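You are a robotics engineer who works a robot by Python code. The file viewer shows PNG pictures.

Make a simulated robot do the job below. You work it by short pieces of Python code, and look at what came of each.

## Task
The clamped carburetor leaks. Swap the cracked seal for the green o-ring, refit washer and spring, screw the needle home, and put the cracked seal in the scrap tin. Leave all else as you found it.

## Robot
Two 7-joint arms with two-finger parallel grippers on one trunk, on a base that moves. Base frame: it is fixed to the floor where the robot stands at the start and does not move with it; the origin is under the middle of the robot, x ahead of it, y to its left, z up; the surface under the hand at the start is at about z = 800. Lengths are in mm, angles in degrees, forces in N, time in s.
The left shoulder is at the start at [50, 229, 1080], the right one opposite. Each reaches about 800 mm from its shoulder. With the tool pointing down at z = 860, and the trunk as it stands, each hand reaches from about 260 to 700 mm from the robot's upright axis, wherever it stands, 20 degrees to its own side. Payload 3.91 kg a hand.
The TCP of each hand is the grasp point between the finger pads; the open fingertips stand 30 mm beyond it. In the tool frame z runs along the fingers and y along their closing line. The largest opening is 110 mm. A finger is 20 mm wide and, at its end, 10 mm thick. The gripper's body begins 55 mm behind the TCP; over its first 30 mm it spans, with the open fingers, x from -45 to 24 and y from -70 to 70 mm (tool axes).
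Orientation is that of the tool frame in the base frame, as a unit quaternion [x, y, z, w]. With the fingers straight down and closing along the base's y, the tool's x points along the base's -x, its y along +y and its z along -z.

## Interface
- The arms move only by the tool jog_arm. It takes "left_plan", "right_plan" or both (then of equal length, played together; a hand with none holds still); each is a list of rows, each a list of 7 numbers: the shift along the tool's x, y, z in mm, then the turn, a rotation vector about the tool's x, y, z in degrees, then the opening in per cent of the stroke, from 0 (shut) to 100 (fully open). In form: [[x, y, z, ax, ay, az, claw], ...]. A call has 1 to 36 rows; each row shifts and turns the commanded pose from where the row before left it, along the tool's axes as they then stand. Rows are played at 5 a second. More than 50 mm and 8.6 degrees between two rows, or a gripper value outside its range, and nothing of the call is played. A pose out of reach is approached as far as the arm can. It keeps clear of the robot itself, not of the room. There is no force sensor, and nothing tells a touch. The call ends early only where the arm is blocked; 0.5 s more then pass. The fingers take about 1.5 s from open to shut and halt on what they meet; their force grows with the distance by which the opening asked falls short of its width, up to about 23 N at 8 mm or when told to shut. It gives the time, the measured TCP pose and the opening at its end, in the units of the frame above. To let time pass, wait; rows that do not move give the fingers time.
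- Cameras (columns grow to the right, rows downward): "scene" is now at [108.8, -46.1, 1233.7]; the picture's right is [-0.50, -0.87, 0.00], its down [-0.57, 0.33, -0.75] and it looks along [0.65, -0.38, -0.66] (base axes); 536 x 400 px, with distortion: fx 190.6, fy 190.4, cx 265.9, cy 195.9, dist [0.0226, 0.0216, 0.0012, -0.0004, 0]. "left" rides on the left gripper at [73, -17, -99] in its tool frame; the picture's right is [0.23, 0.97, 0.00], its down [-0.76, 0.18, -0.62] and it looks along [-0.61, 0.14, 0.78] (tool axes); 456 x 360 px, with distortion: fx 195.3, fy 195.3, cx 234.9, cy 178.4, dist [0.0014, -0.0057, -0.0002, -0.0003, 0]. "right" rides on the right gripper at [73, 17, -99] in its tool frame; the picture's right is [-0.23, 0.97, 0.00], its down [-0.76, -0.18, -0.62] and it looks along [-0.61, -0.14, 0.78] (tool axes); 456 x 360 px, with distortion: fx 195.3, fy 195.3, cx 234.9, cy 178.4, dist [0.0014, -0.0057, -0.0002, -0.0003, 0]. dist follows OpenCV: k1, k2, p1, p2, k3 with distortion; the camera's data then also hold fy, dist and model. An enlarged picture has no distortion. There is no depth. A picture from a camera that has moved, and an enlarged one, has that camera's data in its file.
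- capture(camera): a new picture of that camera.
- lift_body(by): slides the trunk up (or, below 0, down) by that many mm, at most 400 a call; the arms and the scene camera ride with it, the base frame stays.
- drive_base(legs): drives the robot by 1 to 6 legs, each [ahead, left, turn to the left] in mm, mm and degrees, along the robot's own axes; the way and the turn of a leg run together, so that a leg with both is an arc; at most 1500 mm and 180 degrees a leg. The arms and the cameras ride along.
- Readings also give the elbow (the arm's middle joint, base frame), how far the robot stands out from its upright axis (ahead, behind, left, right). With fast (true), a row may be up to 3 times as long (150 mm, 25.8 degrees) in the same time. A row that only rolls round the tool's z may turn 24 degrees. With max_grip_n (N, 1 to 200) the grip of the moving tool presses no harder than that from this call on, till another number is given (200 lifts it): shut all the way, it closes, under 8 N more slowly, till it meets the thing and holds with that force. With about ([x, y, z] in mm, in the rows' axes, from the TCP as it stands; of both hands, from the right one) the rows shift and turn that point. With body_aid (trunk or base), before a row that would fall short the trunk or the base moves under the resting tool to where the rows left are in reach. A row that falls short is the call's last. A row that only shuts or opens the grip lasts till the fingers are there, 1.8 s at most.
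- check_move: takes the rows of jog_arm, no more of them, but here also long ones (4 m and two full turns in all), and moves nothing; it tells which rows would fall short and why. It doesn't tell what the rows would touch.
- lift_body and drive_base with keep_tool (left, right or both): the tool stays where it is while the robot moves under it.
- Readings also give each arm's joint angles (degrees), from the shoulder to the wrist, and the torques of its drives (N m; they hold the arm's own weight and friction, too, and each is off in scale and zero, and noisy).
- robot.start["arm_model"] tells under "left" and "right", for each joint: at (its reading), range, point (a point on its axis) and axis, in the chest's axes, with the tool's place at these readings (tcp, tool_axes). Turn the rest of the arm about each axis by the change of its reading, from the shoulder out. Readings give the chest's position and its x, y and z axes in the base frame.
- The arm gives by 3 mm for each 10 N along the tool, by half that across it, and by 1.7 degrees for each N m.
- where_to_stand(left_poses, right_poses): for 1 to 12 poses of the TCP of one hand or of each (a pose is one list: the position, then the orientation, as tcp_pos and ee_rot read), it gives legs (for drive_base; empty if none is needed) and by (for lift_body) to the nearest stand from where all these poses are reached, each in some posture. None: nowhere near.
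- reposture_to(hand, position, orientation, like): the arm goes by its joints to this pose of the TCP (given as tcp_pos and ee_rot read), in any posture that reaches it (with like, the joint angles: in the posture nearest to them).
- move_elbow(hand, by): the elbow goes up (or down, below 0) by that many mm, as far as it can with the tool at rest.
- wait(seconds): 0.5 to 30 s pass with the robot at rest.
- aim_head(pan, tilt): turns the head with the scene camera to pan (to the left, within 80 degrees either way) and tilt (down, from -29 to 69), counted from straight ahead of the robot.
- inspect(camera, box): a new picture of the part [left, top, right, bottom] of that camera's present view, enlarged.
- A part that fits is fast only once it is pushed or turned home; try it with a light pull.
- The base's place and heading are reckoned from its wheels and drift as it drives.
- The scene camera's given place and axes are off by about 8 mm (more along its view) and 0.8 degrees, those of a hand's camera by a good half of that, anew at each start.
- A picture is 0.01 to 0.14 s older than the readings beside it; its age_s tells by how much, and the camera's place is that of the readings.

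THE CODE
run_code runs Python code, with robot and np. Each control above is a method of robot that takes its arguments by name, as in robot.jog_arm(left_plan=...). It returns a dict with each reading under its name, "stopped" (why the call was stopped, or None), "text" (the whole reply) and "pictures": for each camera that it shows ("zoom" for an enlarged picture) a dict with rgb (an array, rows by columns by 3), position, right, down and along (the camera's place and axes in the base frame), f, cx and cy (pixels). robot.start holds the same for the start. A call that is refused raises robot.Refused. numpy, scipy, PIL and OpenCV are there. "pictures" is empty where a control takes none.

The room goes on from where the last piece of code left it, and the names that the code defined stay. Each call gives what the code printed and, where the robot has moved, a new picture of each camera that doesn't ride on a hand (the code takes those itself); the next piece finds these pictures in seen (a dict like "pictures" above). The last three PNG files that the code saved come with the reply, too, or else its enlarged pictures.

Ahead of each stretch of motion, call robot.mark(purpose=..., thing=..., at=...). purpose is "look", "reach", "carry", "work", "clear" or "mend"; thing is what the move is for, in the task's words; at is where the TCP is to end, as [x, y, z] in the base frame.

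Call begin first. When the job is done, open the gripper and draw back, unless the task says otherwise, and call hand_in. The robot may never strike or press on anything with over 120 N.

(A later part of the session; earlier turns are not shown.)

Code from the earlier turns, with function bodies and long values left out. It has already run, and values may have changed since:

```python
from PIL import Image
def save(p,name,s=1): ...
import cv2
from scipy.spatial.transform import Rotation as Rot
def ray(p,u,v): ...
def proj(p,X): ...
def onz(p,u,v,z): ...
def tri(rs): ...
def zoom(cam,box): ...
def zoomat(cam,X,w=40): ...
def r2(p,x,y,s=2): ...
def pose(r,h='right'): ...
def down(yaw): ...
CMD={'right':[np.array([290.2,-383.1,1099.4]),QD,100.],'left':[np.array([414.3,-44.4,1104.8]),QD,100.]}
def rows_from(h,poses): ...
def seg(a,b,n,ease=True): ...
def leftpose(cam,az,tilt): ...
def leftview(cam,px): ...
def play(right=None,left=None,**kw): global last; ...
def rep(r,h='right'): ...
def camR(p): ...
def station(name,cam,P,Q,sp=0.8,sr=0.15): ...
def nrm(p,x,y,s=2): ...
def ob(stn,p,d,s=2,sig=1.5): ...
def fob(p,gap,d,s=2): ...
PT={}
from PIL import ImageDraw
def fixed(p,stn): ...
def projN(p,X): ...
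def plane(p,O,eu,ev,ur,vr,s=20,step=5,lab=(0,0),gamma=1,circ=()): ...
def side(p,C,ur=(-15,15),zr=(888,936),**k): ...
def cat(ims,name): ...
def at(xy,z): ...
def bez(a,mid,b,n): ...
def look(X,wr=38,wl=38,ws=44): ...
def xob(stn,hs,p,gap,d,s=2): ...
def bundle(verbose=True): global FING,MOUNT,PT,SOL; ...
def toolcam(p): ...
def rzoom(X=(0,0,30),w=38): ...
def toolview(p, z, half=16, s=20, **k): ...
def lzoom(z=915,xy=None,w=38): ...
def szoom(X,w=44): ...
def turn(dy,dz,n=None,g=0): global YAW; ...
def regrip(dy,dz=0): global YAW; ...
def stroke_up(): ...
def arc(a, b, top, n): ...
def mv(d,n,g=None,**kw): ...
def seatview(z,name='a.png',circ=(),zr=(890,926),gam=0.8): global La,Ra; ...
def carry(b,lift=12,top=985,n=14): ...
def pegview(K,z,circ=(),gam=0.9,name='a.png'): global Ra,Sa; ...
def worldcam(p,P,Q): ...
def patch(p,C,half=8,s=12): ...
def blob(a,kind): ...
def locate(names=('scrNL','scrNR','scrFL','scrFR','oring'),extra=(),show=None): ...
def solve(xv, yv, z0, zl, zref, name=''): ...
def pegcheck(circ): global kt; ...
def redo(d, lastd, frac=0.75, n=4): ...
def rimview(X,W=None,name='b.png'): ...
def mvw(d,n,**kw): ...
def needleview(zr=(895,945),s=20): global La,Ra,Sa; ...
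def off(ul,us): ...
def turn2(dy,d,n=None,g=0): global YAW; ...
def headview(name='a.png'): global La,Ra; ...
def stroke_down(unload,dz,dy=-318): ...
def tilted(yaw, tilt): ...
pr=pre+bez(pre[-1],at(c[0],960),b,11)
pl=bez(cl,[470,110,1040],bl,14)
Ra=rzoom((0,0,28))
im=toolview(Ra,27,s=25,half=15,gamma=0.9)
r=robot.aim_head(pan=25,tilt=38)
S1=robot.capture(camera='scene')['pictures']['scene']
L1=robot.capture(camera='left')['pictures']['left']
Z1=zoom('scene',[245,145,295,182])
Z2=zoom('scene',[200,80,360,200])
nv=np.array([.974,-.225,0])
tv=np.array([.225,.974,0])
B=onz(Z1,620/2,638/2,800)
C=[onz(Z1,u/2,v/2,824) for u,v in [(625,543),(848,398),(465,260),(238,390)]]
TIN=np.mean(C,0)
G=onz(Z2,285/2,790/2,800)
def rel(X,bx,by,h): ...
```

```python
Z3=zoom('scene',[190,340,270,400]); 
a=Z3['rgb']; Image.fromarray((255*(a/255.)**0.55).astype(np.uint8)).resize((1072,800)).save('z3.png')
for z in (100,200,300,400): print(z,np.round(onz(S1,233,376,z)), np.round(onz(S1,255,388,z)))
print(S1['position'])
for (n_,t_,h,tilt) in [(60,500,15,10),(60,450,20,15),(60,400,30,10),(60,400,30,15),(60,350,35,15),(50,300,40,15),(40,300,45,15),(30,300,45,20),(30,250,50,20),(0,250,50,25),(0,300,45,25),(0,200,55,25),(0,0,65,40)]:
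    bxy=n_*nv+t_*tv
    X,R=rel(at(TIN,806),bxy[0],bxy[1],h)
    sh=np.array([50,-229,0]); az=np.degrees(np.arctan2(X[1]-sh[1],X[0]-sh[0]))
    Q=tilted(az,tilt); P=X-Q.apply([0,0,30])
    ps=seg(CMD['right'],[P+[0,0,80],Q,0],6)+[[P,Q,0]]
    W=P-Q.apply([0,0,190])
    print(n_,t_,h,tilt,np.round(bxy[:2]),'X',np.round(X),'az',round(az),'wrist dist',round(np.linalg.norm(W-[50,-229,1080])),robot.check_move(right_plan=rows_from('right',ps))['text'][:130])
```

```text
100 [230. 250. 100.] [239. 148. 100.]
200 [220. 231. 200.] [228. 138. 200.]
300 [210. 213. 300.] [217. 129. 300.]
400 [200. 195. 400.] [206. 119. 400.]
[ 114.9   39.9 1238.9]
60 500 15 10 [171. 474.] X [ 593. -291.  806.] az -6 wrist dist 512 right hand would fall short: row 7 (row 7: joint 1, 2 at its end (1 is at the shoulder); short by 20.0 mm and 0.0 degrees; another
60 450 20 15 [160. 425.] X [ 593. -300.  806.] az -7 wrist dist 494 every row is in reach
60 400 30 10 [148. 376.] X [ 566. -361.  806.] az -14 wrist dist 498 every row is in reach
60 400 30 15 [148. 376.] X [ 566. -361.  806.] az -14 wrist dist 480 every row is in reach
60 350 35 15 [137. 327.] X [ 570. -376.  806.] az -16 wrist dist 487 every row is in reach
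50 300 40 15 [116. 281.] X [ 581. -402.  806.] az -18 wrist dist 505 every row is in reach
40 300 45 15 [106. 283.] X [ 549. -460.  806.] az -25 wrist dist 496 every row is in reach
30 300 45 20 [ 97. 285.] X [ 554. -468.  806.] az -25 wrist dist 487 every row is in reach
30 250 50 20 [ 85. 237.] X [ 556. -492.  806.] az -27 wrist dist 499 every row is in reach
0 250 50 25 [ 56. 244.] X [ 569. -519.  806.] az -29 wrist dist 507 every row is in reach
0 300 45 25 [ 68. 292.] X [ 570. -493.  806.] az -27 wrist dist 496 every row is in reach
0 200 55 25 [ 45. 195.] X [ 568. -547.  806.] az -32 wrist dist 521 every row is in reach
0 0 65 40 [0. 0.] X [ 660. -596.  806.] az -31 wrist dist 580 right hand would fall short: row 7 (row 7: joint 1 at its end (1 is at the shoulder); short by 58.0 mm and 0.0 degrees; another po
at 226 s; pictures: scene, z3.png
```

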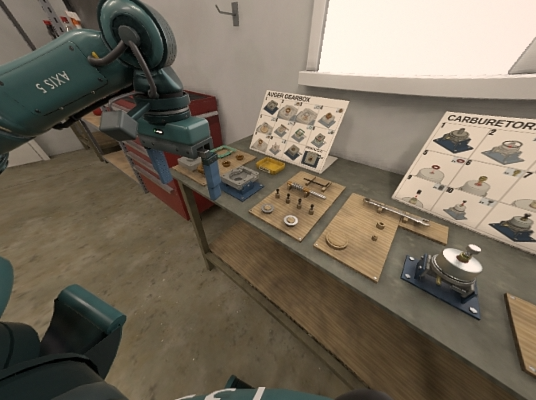

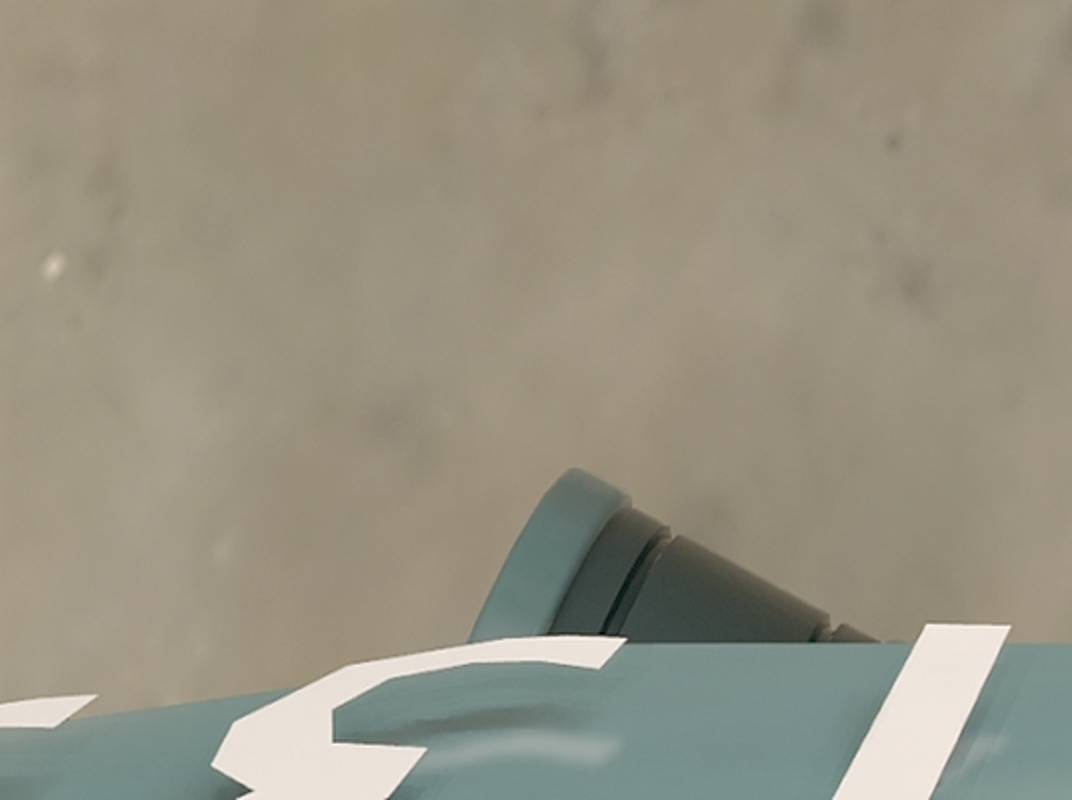

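```python
robot.mark(purpose='look',thing='way to the scrap tin',at=[430,-270,1010])
r=robot.aim_head(pan=80,tilt=35); print(r['head pan, tilt'],r['left_elbow'],r['right_elbow'])
S2=robot.capture(camera='scene')['pictures']['scene']
im=Image.fromarray(S2['rgb']).resize((1072,800),Image.LANCZOS); d=ImageDraw.Draw(im)
for x in (-600,-300,0,300):
    for y in (600,900,1200):
        u,v=proj(S2,[x,y,0])*2; d.ellipse([u-3,v-3,u+3,v+3],fill=(255,0,255)); d.text((u+4,v),f'{x},{y}',fill=(255,255,0))
im.save('s2.png')
```

```text
[79.9, 34.9] [166.0, 518.6, 1114.9] [195.7, -456.9, 1234.0]
at 228 s; pictures: scene, s2.png
```

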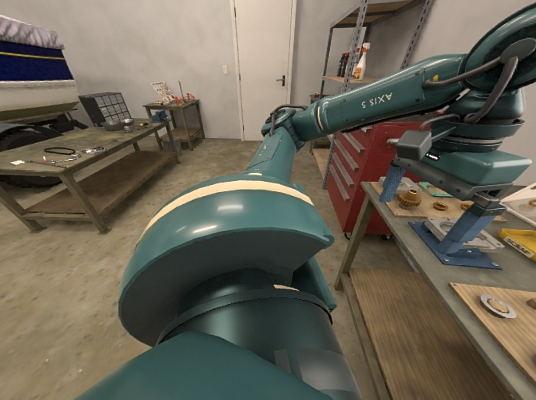

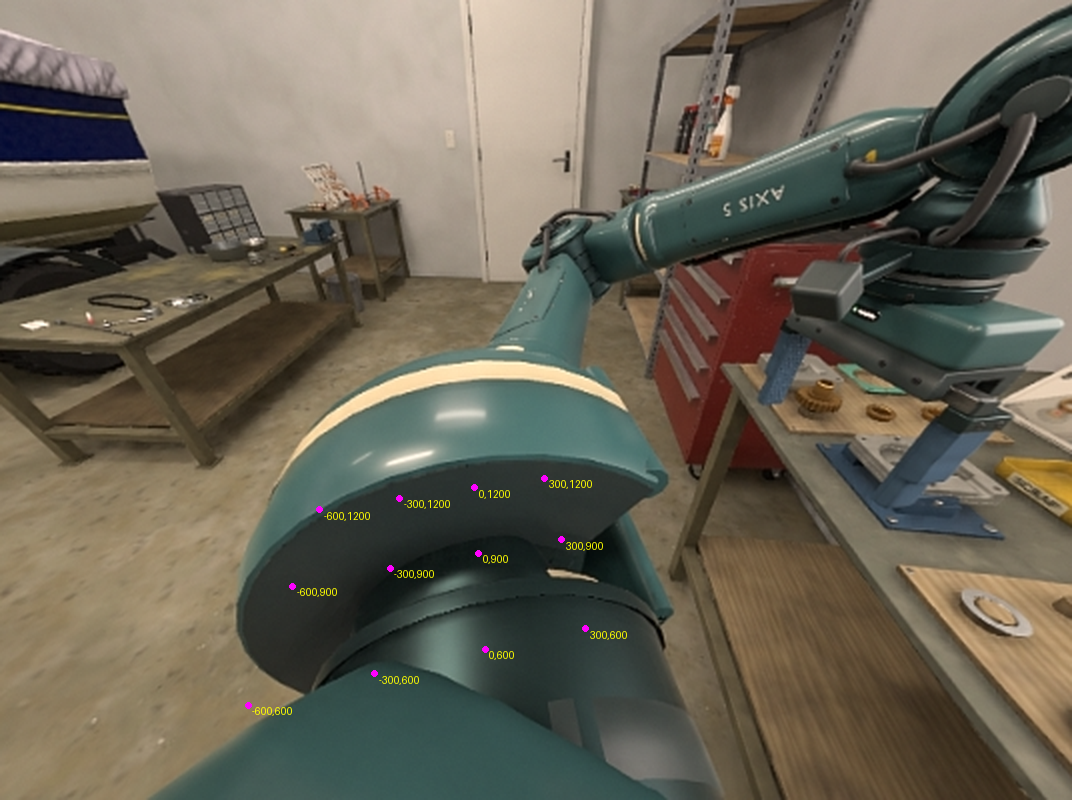

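```python
h=42.; goal=30*nv+305*tv
th=np.radians(h); v=Rot.from_euler('z',-h/2,degrees=True).apply(goal)/(np.sin(th/2)/(th/2))
endT=Rot.from_euler('z',h,degrees=True).apply(CMD['right'][0])+goal
print(goal,v,endT)
robot.mark(purpose='carry',thing='cracked seal',at=[float(x) for x in endT])
r=robot.drive_base(legs=[[float(v[0]),float(v[1]),h]]); print(r['text'])
r=robot.aim_head(pan=-30,tilt=40); print(r['head pan, tilt'])
S3=robot.capture(camera='scene')['pictures']['scene']; save(S3,'s3.png',2)
R3=robot.capture(camera='right')['pictures']['right']; save(R3,'r3.png',2)
```

```text
[ 97.84 290.32   0.  ] [199.83 241.34   0.  ] [ 598.06  377.4  1010.  ]
clock: 231.0
left_tcp_pos: [153.5, 730.0, 1047.9]
left_ee_rot: [-0.354, 0.935, 0.0, -0.001]
left_finger_gap: 109.8
left_joint angles: [103.2, 71.1, -71.4, 122.1, -68.2, 113.5, -123.8]
left_joint torques: [8.49, -1.93, 5.48, -2.93, -0.18, -0.01, -0.28]
left_elbow: [-114.3, 782.4, 1109.7]
right_tcp_pos: [604.7, 372.0, 1013.0]
right_ee_rot: [-0.266, 0.964, 0.001, 0.0]
right_finger_gap: 10.3
right_joint angles: [-40.3, 130.1, 48.0, 105.5, 118.5, -82.5, 52.9]
right_joint torques: [11.41, 3.71, 5.63, -2.83, 0.03, 0.1, -0.13]
right_elbow: [555.5, 80.6, 1233.1]
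trunk travel left (down, up): [-300.0, 203.0]
robot x, y, heading: [108.2, 288.5, 41.5]
stands out: [478.0, 295.0, 582.0, 531.0]
chest position: [105.5, 288.1, 1080.0]
chest axes: [[0.7476, 0.6642, 0.0001], [-0.6642, 0.7476, 0.0005], [0.0002, -0.0005, 1.0]]
head pan, tilt: [79.9, 34.9]
[-29.9, 40.0]
at 233 s; pictures: scene, s3.png, r3.png
```

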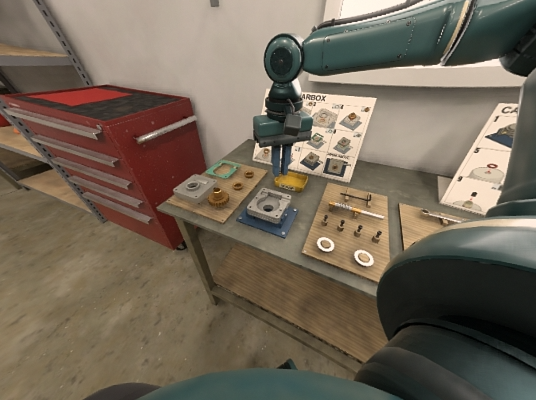

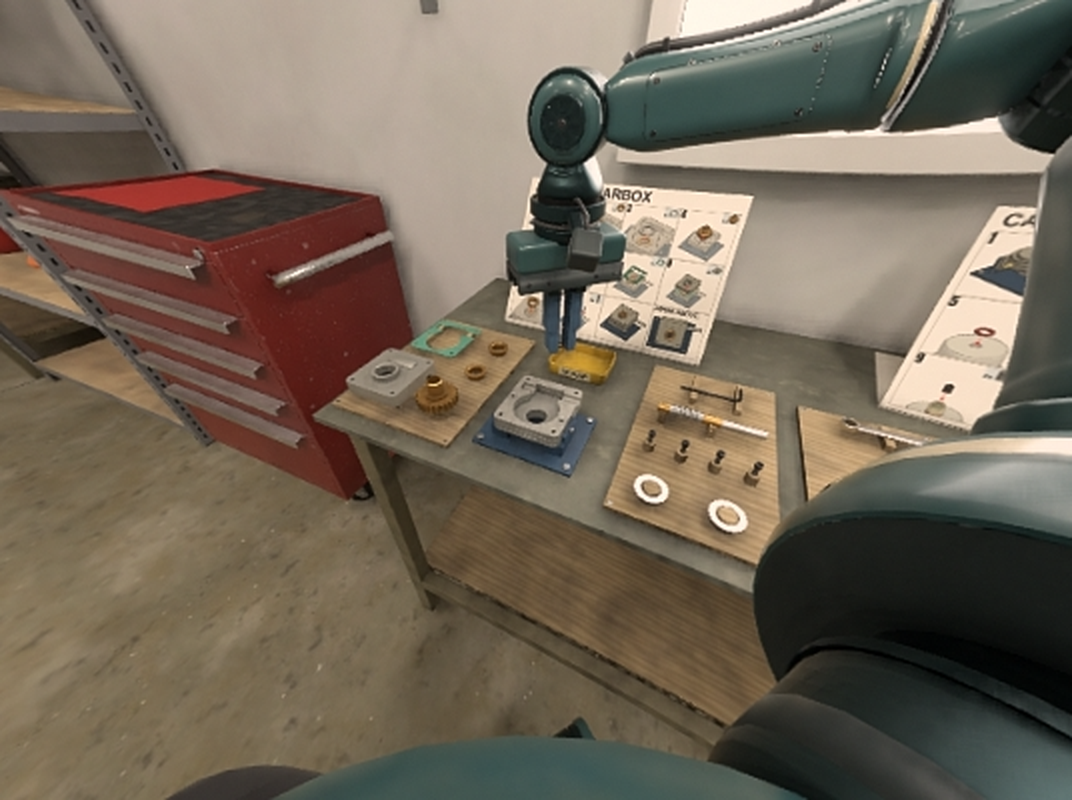

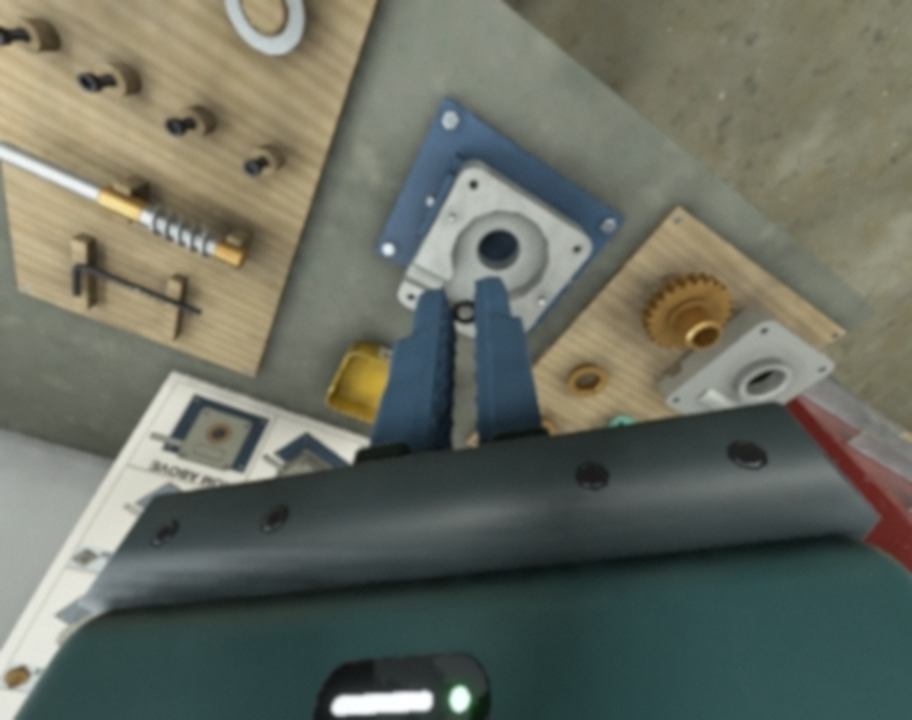

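```python
for hnd in ('right','left'):
    CMD[hnd]=[np.array(r[hnd+'_tcp_pos'],float),Rot.from_quat(r[hnd+'_ee_rot']),CMD[hnd][2]]
Z4=zoom('scene',[266,164,316,201]); save(Z4,'z4.png',2)
Z5=zoom('right',[150,160,226,220]); save(Z5,'z5.png',2)
print(proj(Z4,TIN)*2)
```

```text
[582.   310.93]
at 233 s; pictures: z4.png, z5.png
```

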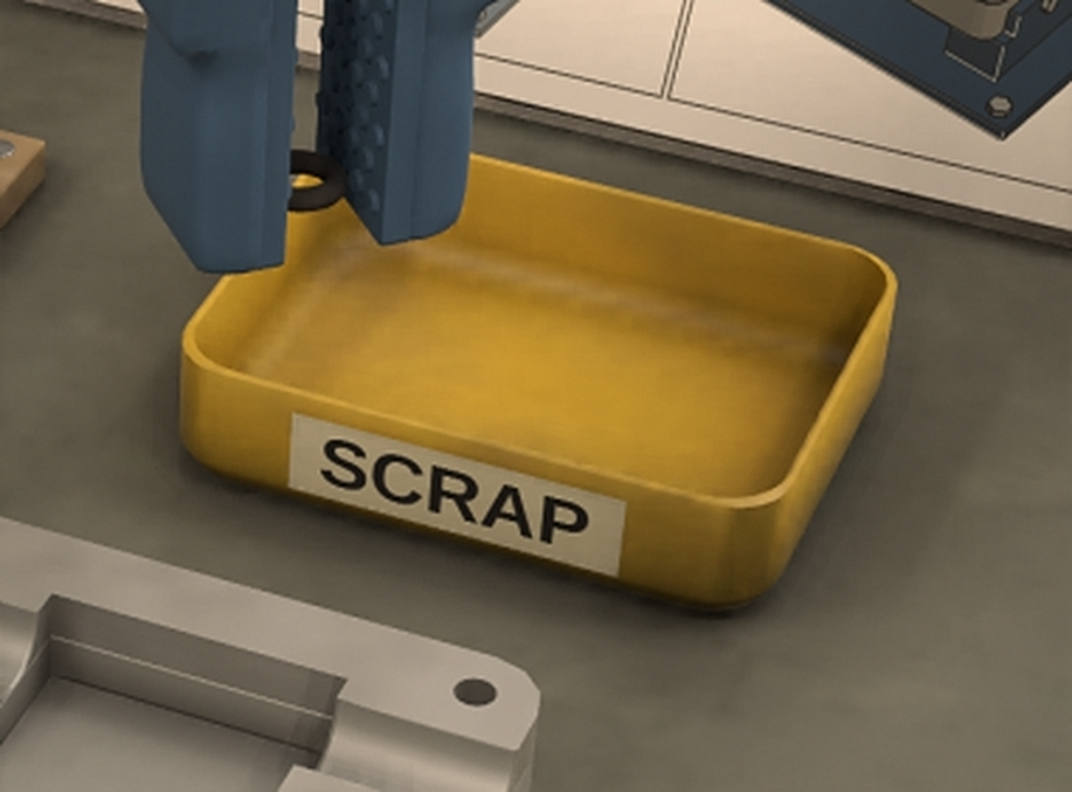

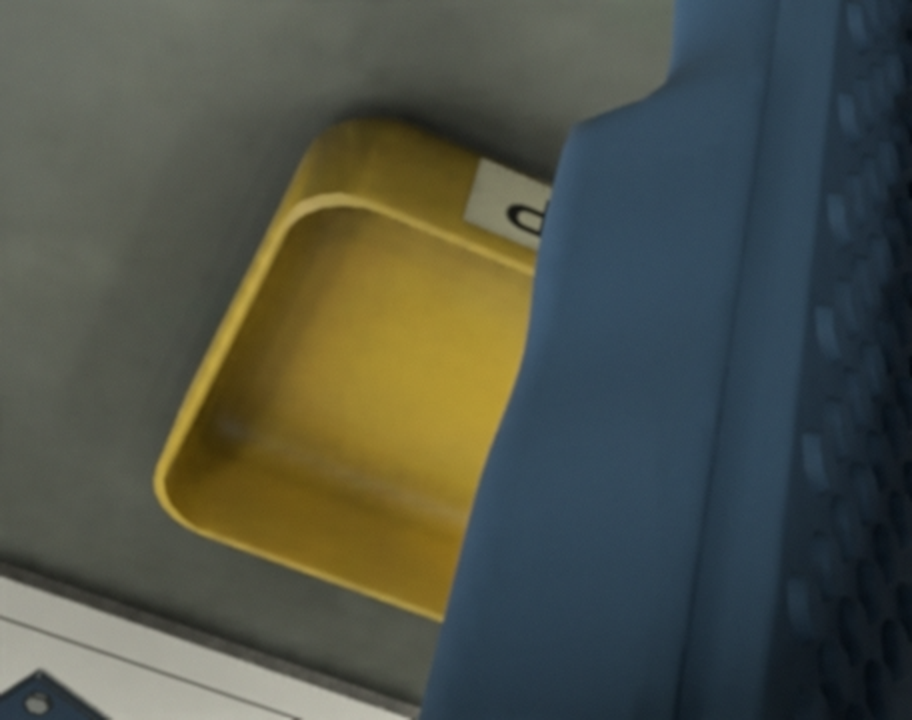

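```python
def tri2(obs):
    A=np.zeros((3,3)); b=np.zeros(3); rs=[]
    for p,u,v in obs:
        o,d=ray(p,u,v); d=d/np.linalg.norm(d); M=np.eye(3)-np.outer(d,d); A+=M; b+=M@o; rs.append((o,M))
    X=np.linalg.solve(A,b); return np.round(X,1),[round(float(np.linalg.norm(M@(X-o))),1) for o,M in rs]
print('label top right',tri2([(Z4,626/2,500/2),(Z5,465/2,221/2)]), onz(Z5,465/2,221/2,820), onz(Z4,313,250,820))
print('label bottom right',tri2([(Z4,619/2,576/2),(Z5,481/2,159/2)]))
for z in (822,):
    c4=[onz(Z4,u/2,v/2,z) for u,v in [(765,500),(888,262),(186,345)]]; print(np.round(c4), (c4[1]+c4[2])/2)
    c5=[onz(Z5,u/2,v/2,z) for u,v in [(315,198),(165,505)]]; print(np.round(c5))
```

```text
label top right (array([796.6, 334.9, 800.7]), [0.7, 0.7]) [780.02 336.47 820.  ] [771.14 333.81 820.  ]
label bottom right (array([796. , 334.5, 784.2]), [0.8, 0.8])
[[773. 311. 822.]
 [849. 294. 822.]
 [798. 413. 822.]] [823.38 353.54 822.  ]
[[781. 313. 822.]
 [857. 297. 822.]]
at 233 s; pictures: none, as the robot has not moved
```

```python
c=CMD['right']
w5=worldcam(Z5,c[0],c[1]); print(np.round([onz(w5,u/2,v/2,822) for u,v in [(315,198),(165,505)]]))
TIN=np.array([827.,354.,802.])
for tilt in (10,13,16,20):
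    Q=tilted(21,tilt); tip=TIN+[0,0,4]; P=tip-Q.apply([0,0,30])
    above=[P+[0,0,34],Q,0.]
    ps=bez(c,at(P-[8,3,0],1000),above,13)
    ck=robot.check_move(right_plan=rows_from('right',ps+seg(above,[P,Q,0.],4)))['text']; print(tilt,np.round(P),ck[:200])
```

```text
[[777. 314. 822.]
 [853. 298. 822.]]
10 [822. 352. 836.] every row is in reach
13 [821. 352. 835.] every row is in reach
16 [819. 351. 835.] every row is in reach
20 [817. 350. 834.] every row is in reach
at 233 s; pictures: scene
```

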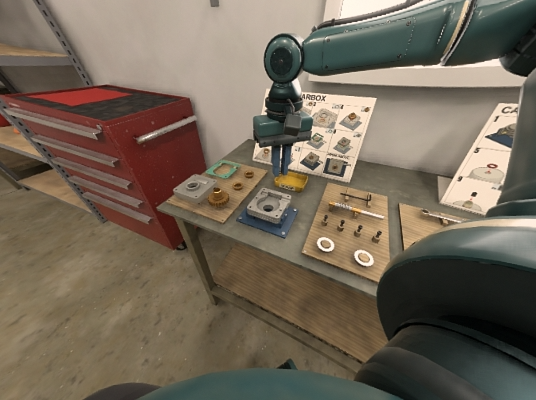

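```python
TIN=np.array([824.,355.,802.])
QT=tilted(21,12); tip=TIN+[0,0,4]; PTIN=tip-QT.apply([0,0,30])
above=[PTIN+[0,0,34],QT,0.]
ps=bez(c,at(PTIN-[8,3,0],990),above,13)
print(np.round([q[0] for q in ps])); print(np.abs(np.array(rows_from('right',ps))).max(0))
robot.mark(purpose='carry',thing='cracked seal',at=[float(x) for x in PTIN])
r=play(right=ps)
R6=robot.capture(camera='right')['pictures']['right']; save(R6,'r6.png',2)
Z6=zoom('scene',[256,150,326,202]); save(Z6,'z6.png',2)
```

```text
[[ 623.  370. 1010.]
 [ 647.  367. 1006.]
 [ 673.  365. 1001.]
 [ 700.  362.  993.]
 [ 726.  359.  984.]
 [ 750.  357.  972.]
 [ 770.  355.  958.]
 [ 787.  354.  943.]
 [ 800.  353.  927.]
 [ 809.  353.  910.]
 [ 814.  352.  894.]
 [ 817.  353.  880.]
 [ 818.  353.  869.]]
[21.99 15.57 17.66  0.11  1.15  0.95  0.  ]
right t 236.3 stopped None P [818.3 351.7 870.4] err [ 0.12 -1.06  1.06] rot err [-0.08  0.31  0.2 ] gap 10.3 
  j [-65.9, 133.4, 40.4, 69.5, 111.2, -58.2, 33.8] tq [14.48, 2.26, 4.45, -2.79, -0.15, 0.28, -0.03] chest [104.2, 288.0, 1081.6]
at 236 s; pictures: scene, r6.png, z6.png
```

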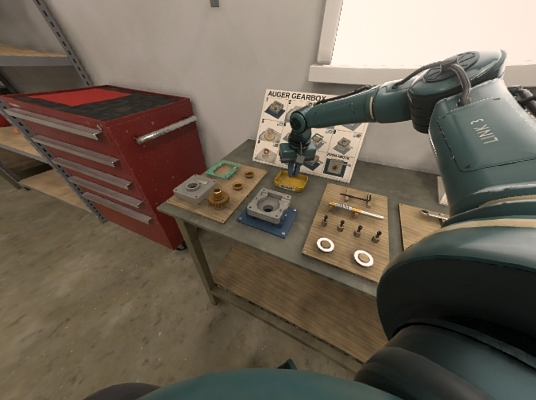

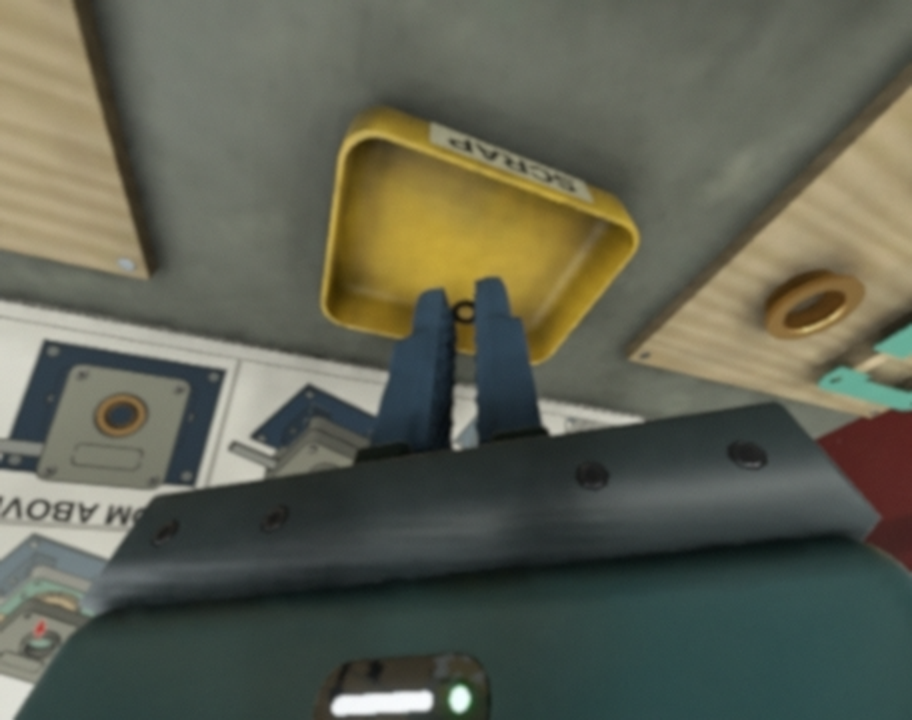

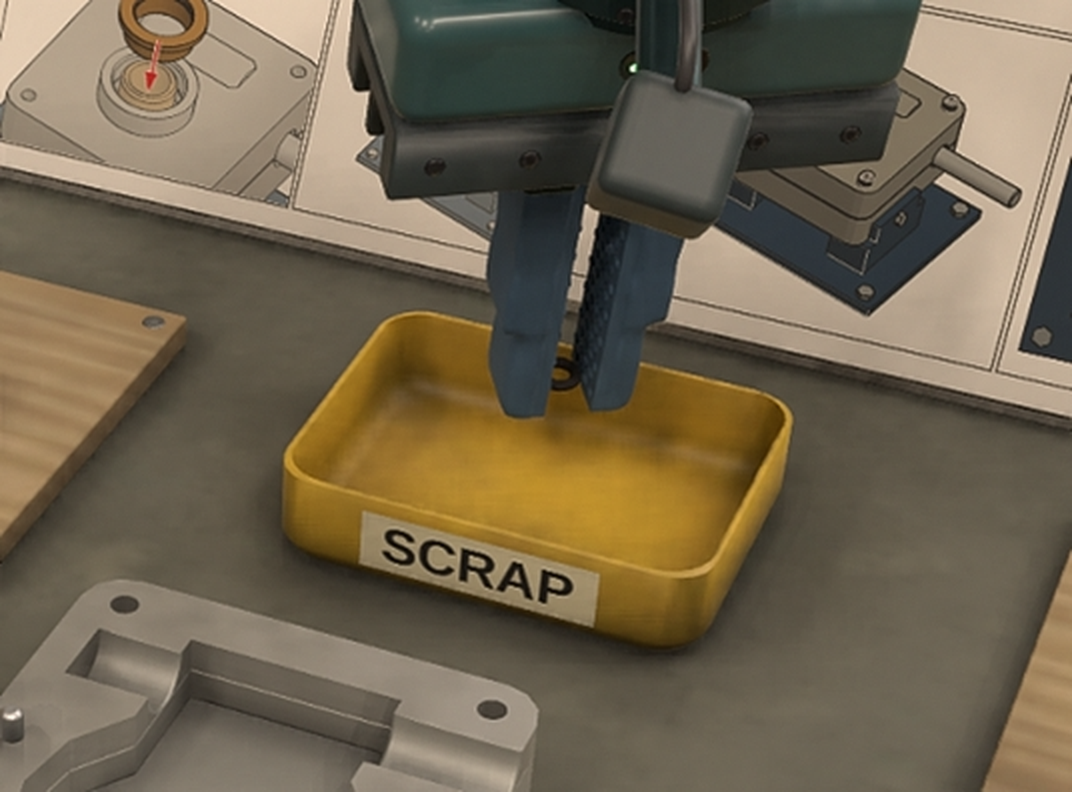

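```python
Pn,Qn=np.array(last['right_tcp_pos']),Rot.from_quat(last['right_ee_rot'])
Z7=worldcam(zoom('right',[170,45,270,124]),Pn,Qn); save(Z7,'z7.png',2)
W6=worldcam(R6,Pn,Qn)
im=plane(W6,[824,355,822],np.array([0,-1.,0]),np.array([1.,0,0]),(-80,80),(-80,80),s=5,step=20); im.save('p6.png')
```

```text
at 236 s; pictures: z7.png, p6.png
```

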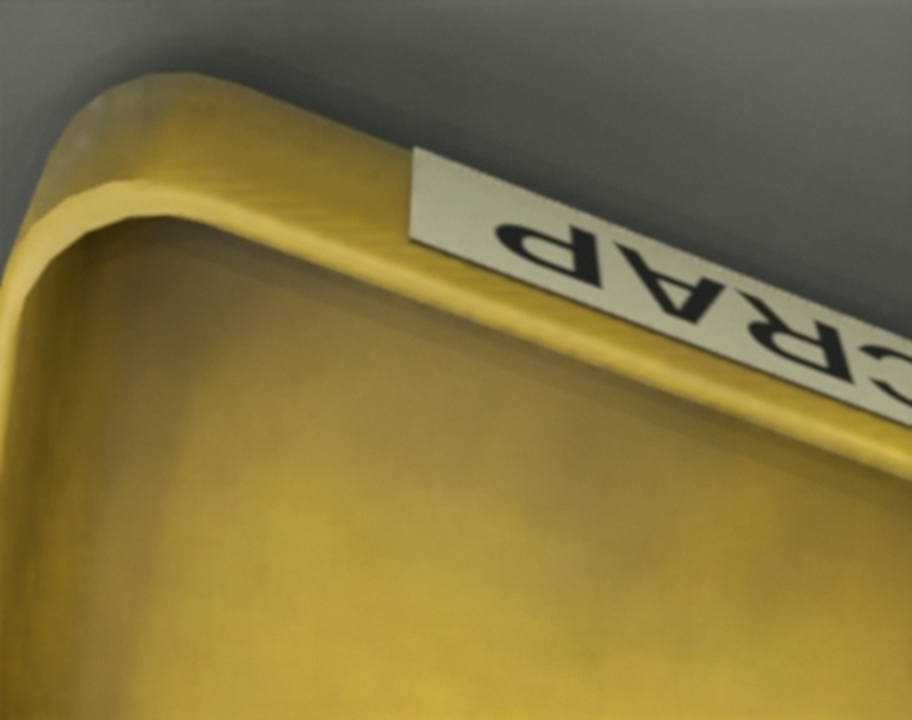

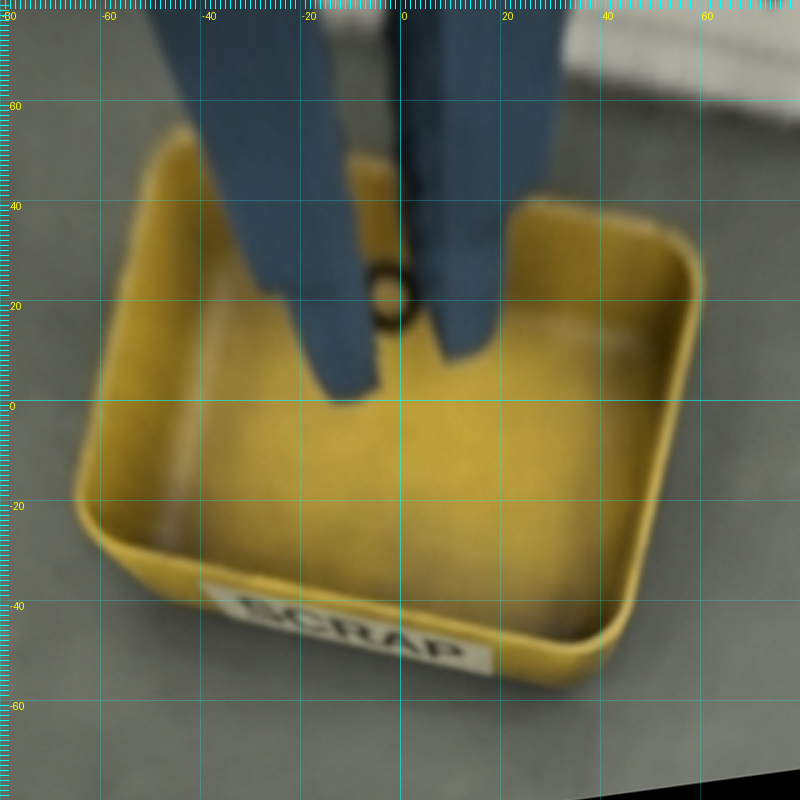

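```python
print('label top',tri2([(w5,465/2,221/2),(Z7,410/2,238/2)]))
print('label bottom',tri2([(w5,481/2,159/2),(Z7,414/2,147/2)]))
c=CMD['right']
ps=seg(c,[c[0]+[-1,1,-32],c[1],0.],7)
print(robot.check_move(right_plan=rows_from('right',ps))['text'])
print('tip low corner z after', (Pn+[0,0,-32]+Qn.apply([10,0,30]))[2])
```

```text
label top (array([775.5, 337.2, 820.4]), [0.1, 0.1])
label bottom (array([775.2, 337.1, 804.8]), [0.0, 0.0])
every row is in reach
tip low corner z after 806.9965887393611
at 236 s; pictures: scene
```

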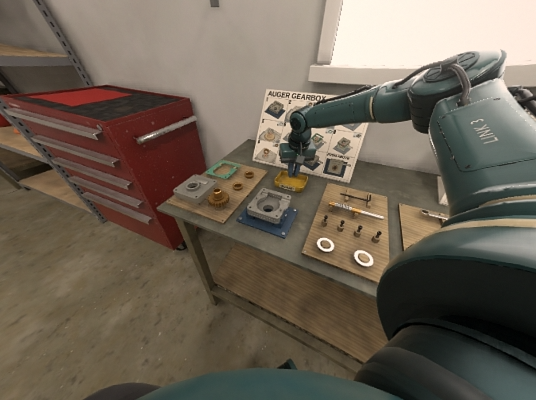

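```python
ps=seg(c,[c[0]+[-1,1,-34],c[1],0.],7)
r=play(right=ps)
if r['stopped'] is None:
    c=CMD['right']
    robot.mark(purpose='clear',thing='cracked seal',at=[float(x) for x in c[0]])
    r=play(right=[[c[0],c[1],22.]])
Z8=zoom('right',[190,110,280,181]); save(Z8,'z8.png',2)
Z6=zoom('scene',[266,160,316,197]); save(Z6,'z6.png',2)
```

```text
right t 238.6 stopped None P [818.2 353.1 834.8] err [ 1.02 -0.66 -0.54] rot err [-0.01 -0.03  0.08] gap 10.3 
  j [-66.0, 137.9, 30.7, 69.0, 118.7, -49.8, 32.4] tq [13.47, 2.1, 4.22, -3.12, -0.03, 0.3, -0.08] chest [104.8, 287.7, 1078.7]
right t 239.4 stopped None P [818.1 353.  834.8] err [ 0.92 -0.76 -0.54] rot err [ 0.01 -0.14  0.08] gap 23.5 
  j [-66.0, 137.9, 30.7, 69.1, 118.7, -49.8, 32.5] tq [13.06, 2.76, 3.84, -3.12, 0.03, 0.14, -0.07] chest [104.7, 287.7, 1078.7]
at 239 s; pictures: scene, z8.png, z6.png
```

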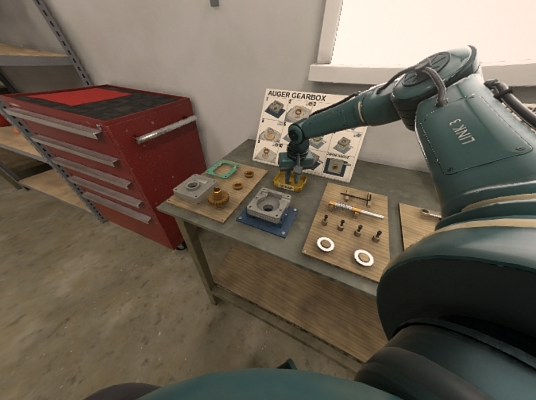

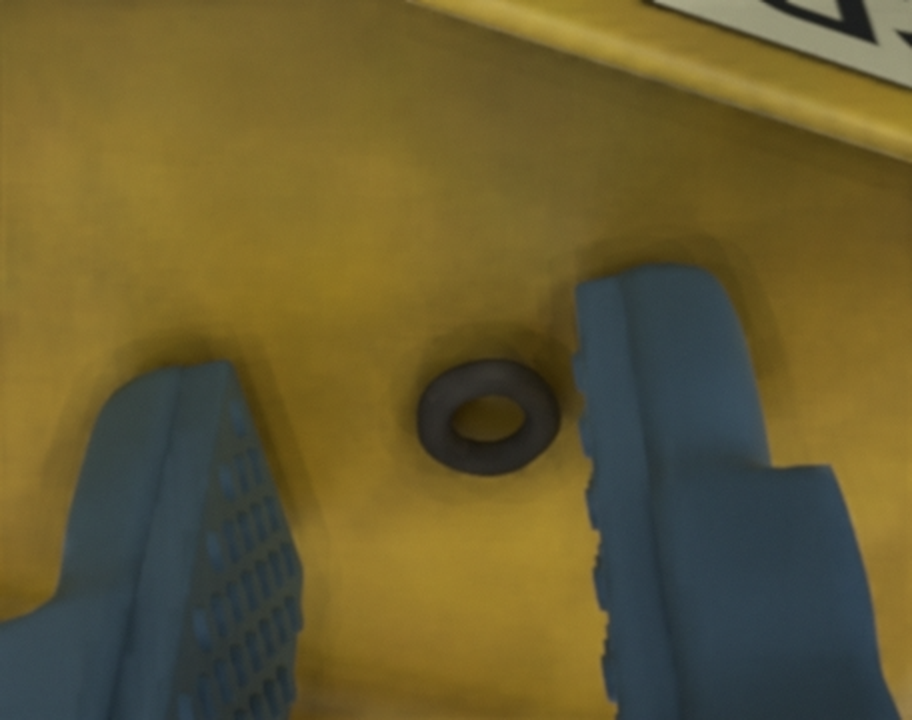

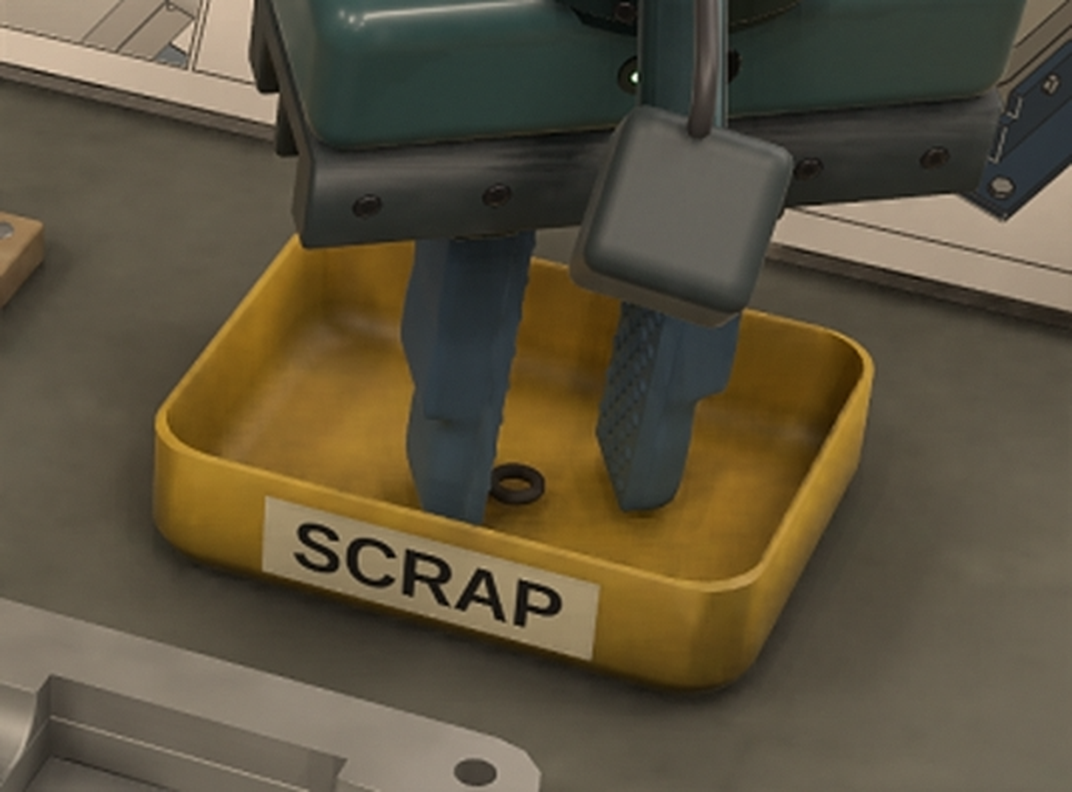

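```python
c=CMD['right']
b=[np.array([620.,350.,1010.]),down(28),100.]
ps=bez(c,at(c[0]+[-4,0,0],1000),b,13)
for q in ps:
    q[2]=float(np.clip(22+(q[0][2]-875)/120*78,22,100))
print(np.round([list(q[0])+[q[2]] for q in ps]))
ck=robot.check_move(right_plan=rows_from('right',ps))['text']; print(ck)
if ck.startswith('every'):
    robot.mark(purpose='clear',thing='scrap tin',at=[620,350,1010])
    r=play(right=ps,max_grip_n=200)
Z9=zoomat('scene',TIN,w=25); save(Z9,'z9.png',2)
S9=robot.capture(camera='scene')['pictures']['scene']; print(proj(S9,PT['head']))
save(S9,'s9.png',2)
R9=robot.capture(camera='right')['pictures']['right']; save(R9,'r9.png',2); print(proj(R9,PT['head']))
```

```text
[[ 816.  354.  850.   22.]
 [ 814.  354.  869.   22.]
 [ 809.  354.  890.   32.]
 [ 802.  353.  912.   46.]
 [ 790.  353.  933.   60.]
 [ 775.  353.  953.   72.]
 [ 756.  353.  969.   83.]
 [ 734.  352.  983.   92.]
 [ 710.  352.  994.   99.]
 [ 684.  351. 1001.  100.]
 [ 660.  351. 1006.  100.]
 [ 638.  350. 1009.  100.]
 [ 620.  350. 1010.  100.]]
every row is in reach
right t 242.6 stopped None P [ 620.9  351.4 1009.2] err [ 0.9  1.4 -0.8] rot err [-0.31 -0.19  0.02] gap 108.8 
  j [-30.0, 133.7, 31.9, 105.3, 124.5, -75.8, 47.9] tq [10.47, 4.3, 5.15, -3.81, 0.12, -0.03, -0.13] chest [105.0, 287.7, 1078.7]
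[713.64 292.6 ]
[2310357.77 1153496.48]
at 243 s; pictures: scene, z9.png, s9.png, r9.png
```

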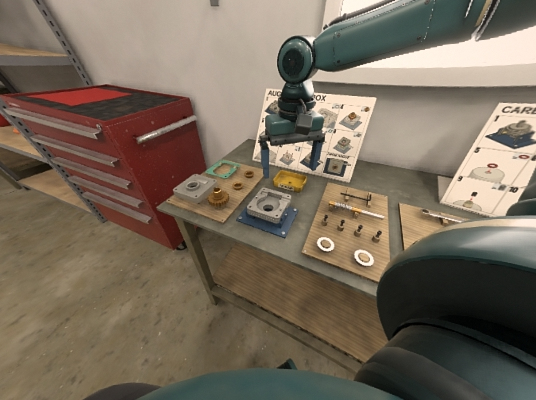

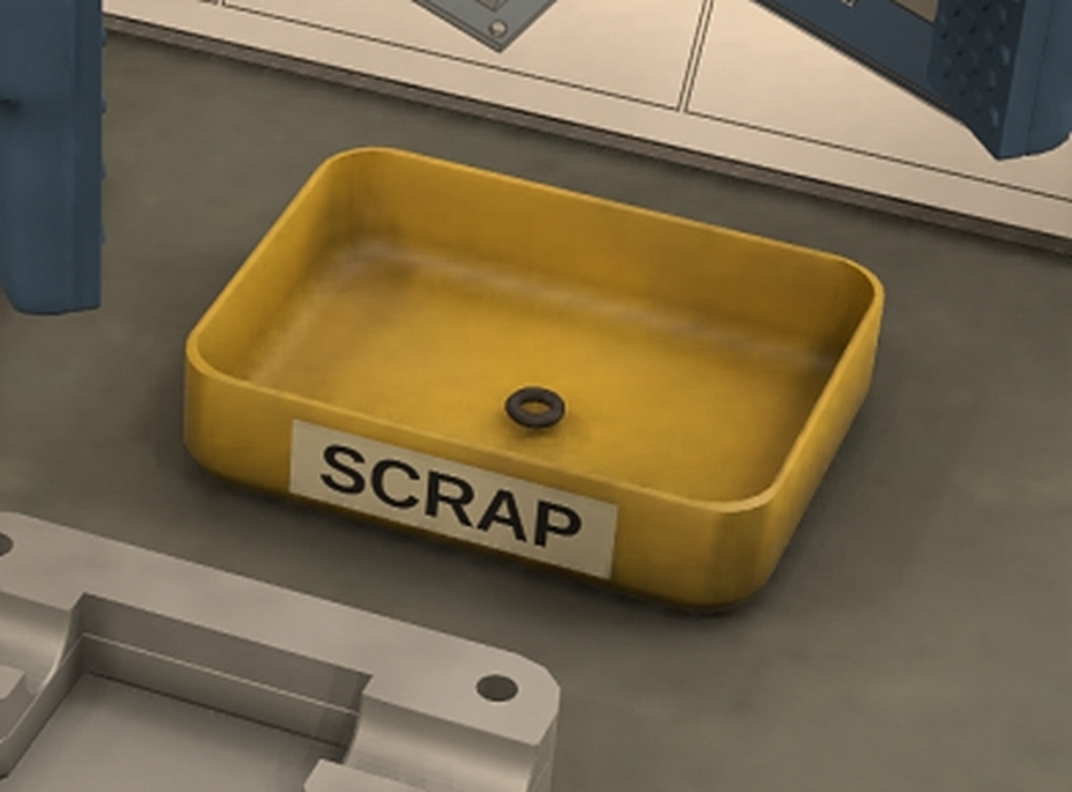

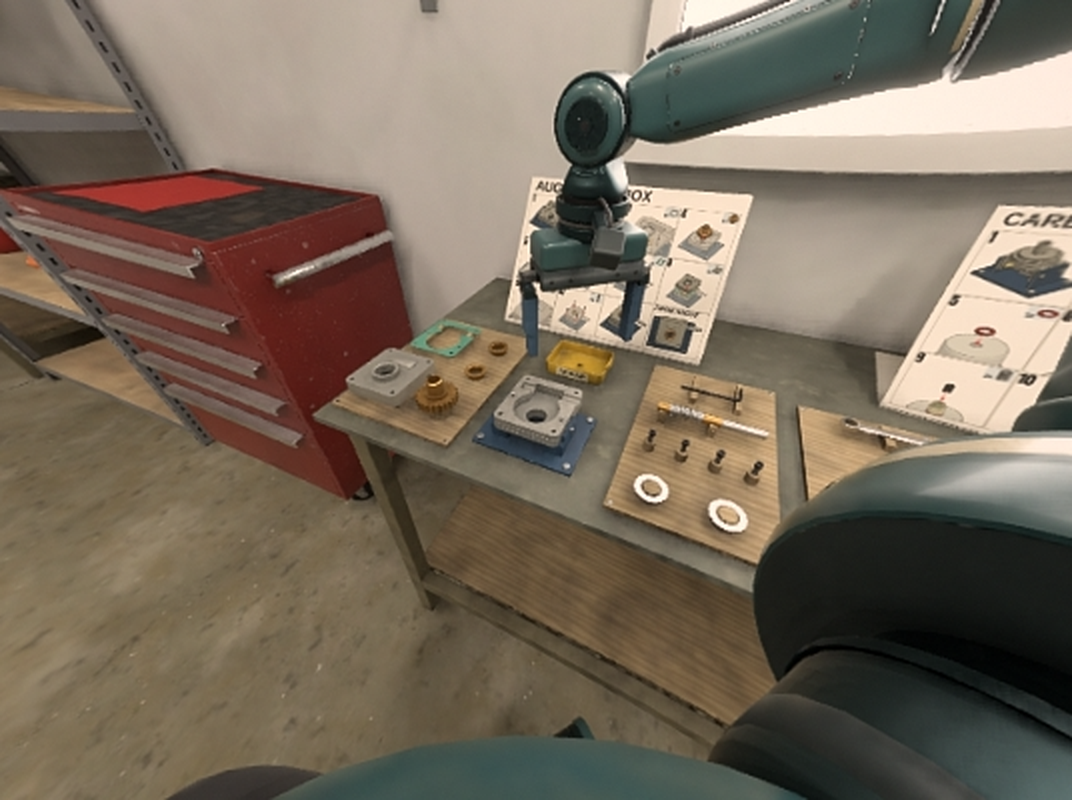

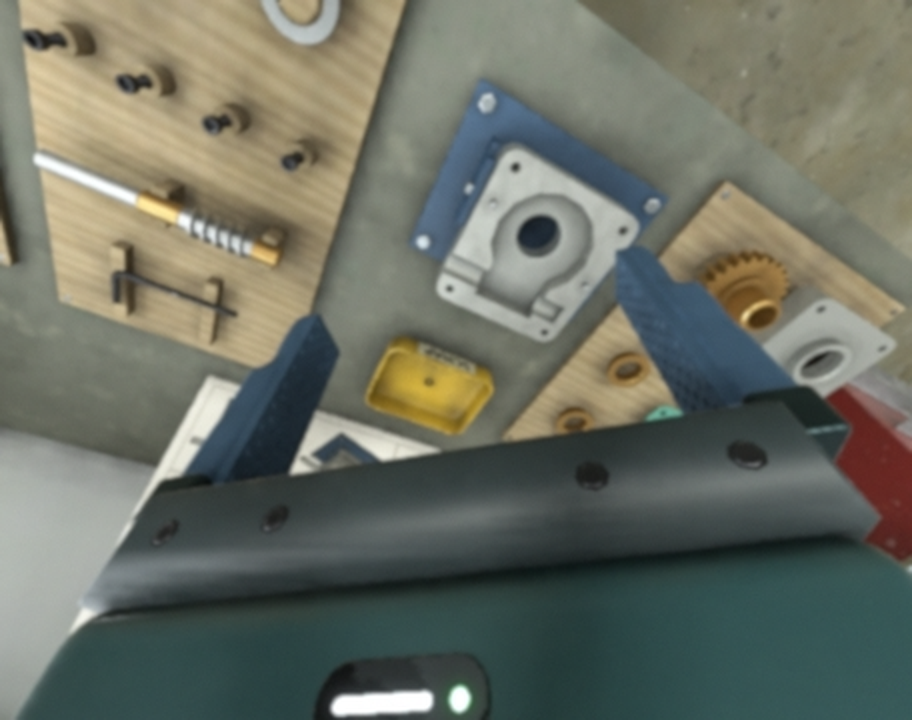

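```python
Z10=zoom('scene',[266,164,316,201])
cat([Image.fromarray(Z4['rgb']),Image.fromarray(Z10['rgb'])],'cmp.png')
def ymask(p):
    h=cv2.cvtColor(p['rgb'],cv2.COLOR_RGB2HSV); return (h[...,1]>170)&(h[...,0]>12)&(h[...,0]<30)&(h[...,2]>70)
for p in (Z4,Z10):
    m=ymask(p); xs=np.where(m.sum(0)>5)[0]; xs=xs[xs>40]
    out=[]
    for x in (xs.min(),xs.max()):
        out.append(np.round(onz(p,x,np.where(m[:,x])[0].min(),824),1))
    print(out)
```

```text
[array([798.1, 414. , 824. ]), array([841.6, 293.2, 824. ])]
[array([796.4, 418.2, 824. ]), array([839.2, 297.4, 824. ])]
at 243 s; pictures: cmp.png
```

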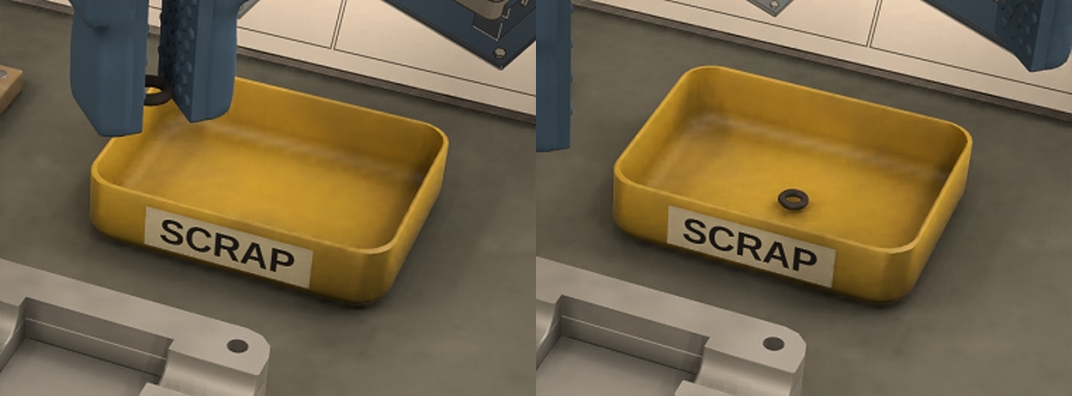

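Request:
hand_in()

```text
Handed in.
```

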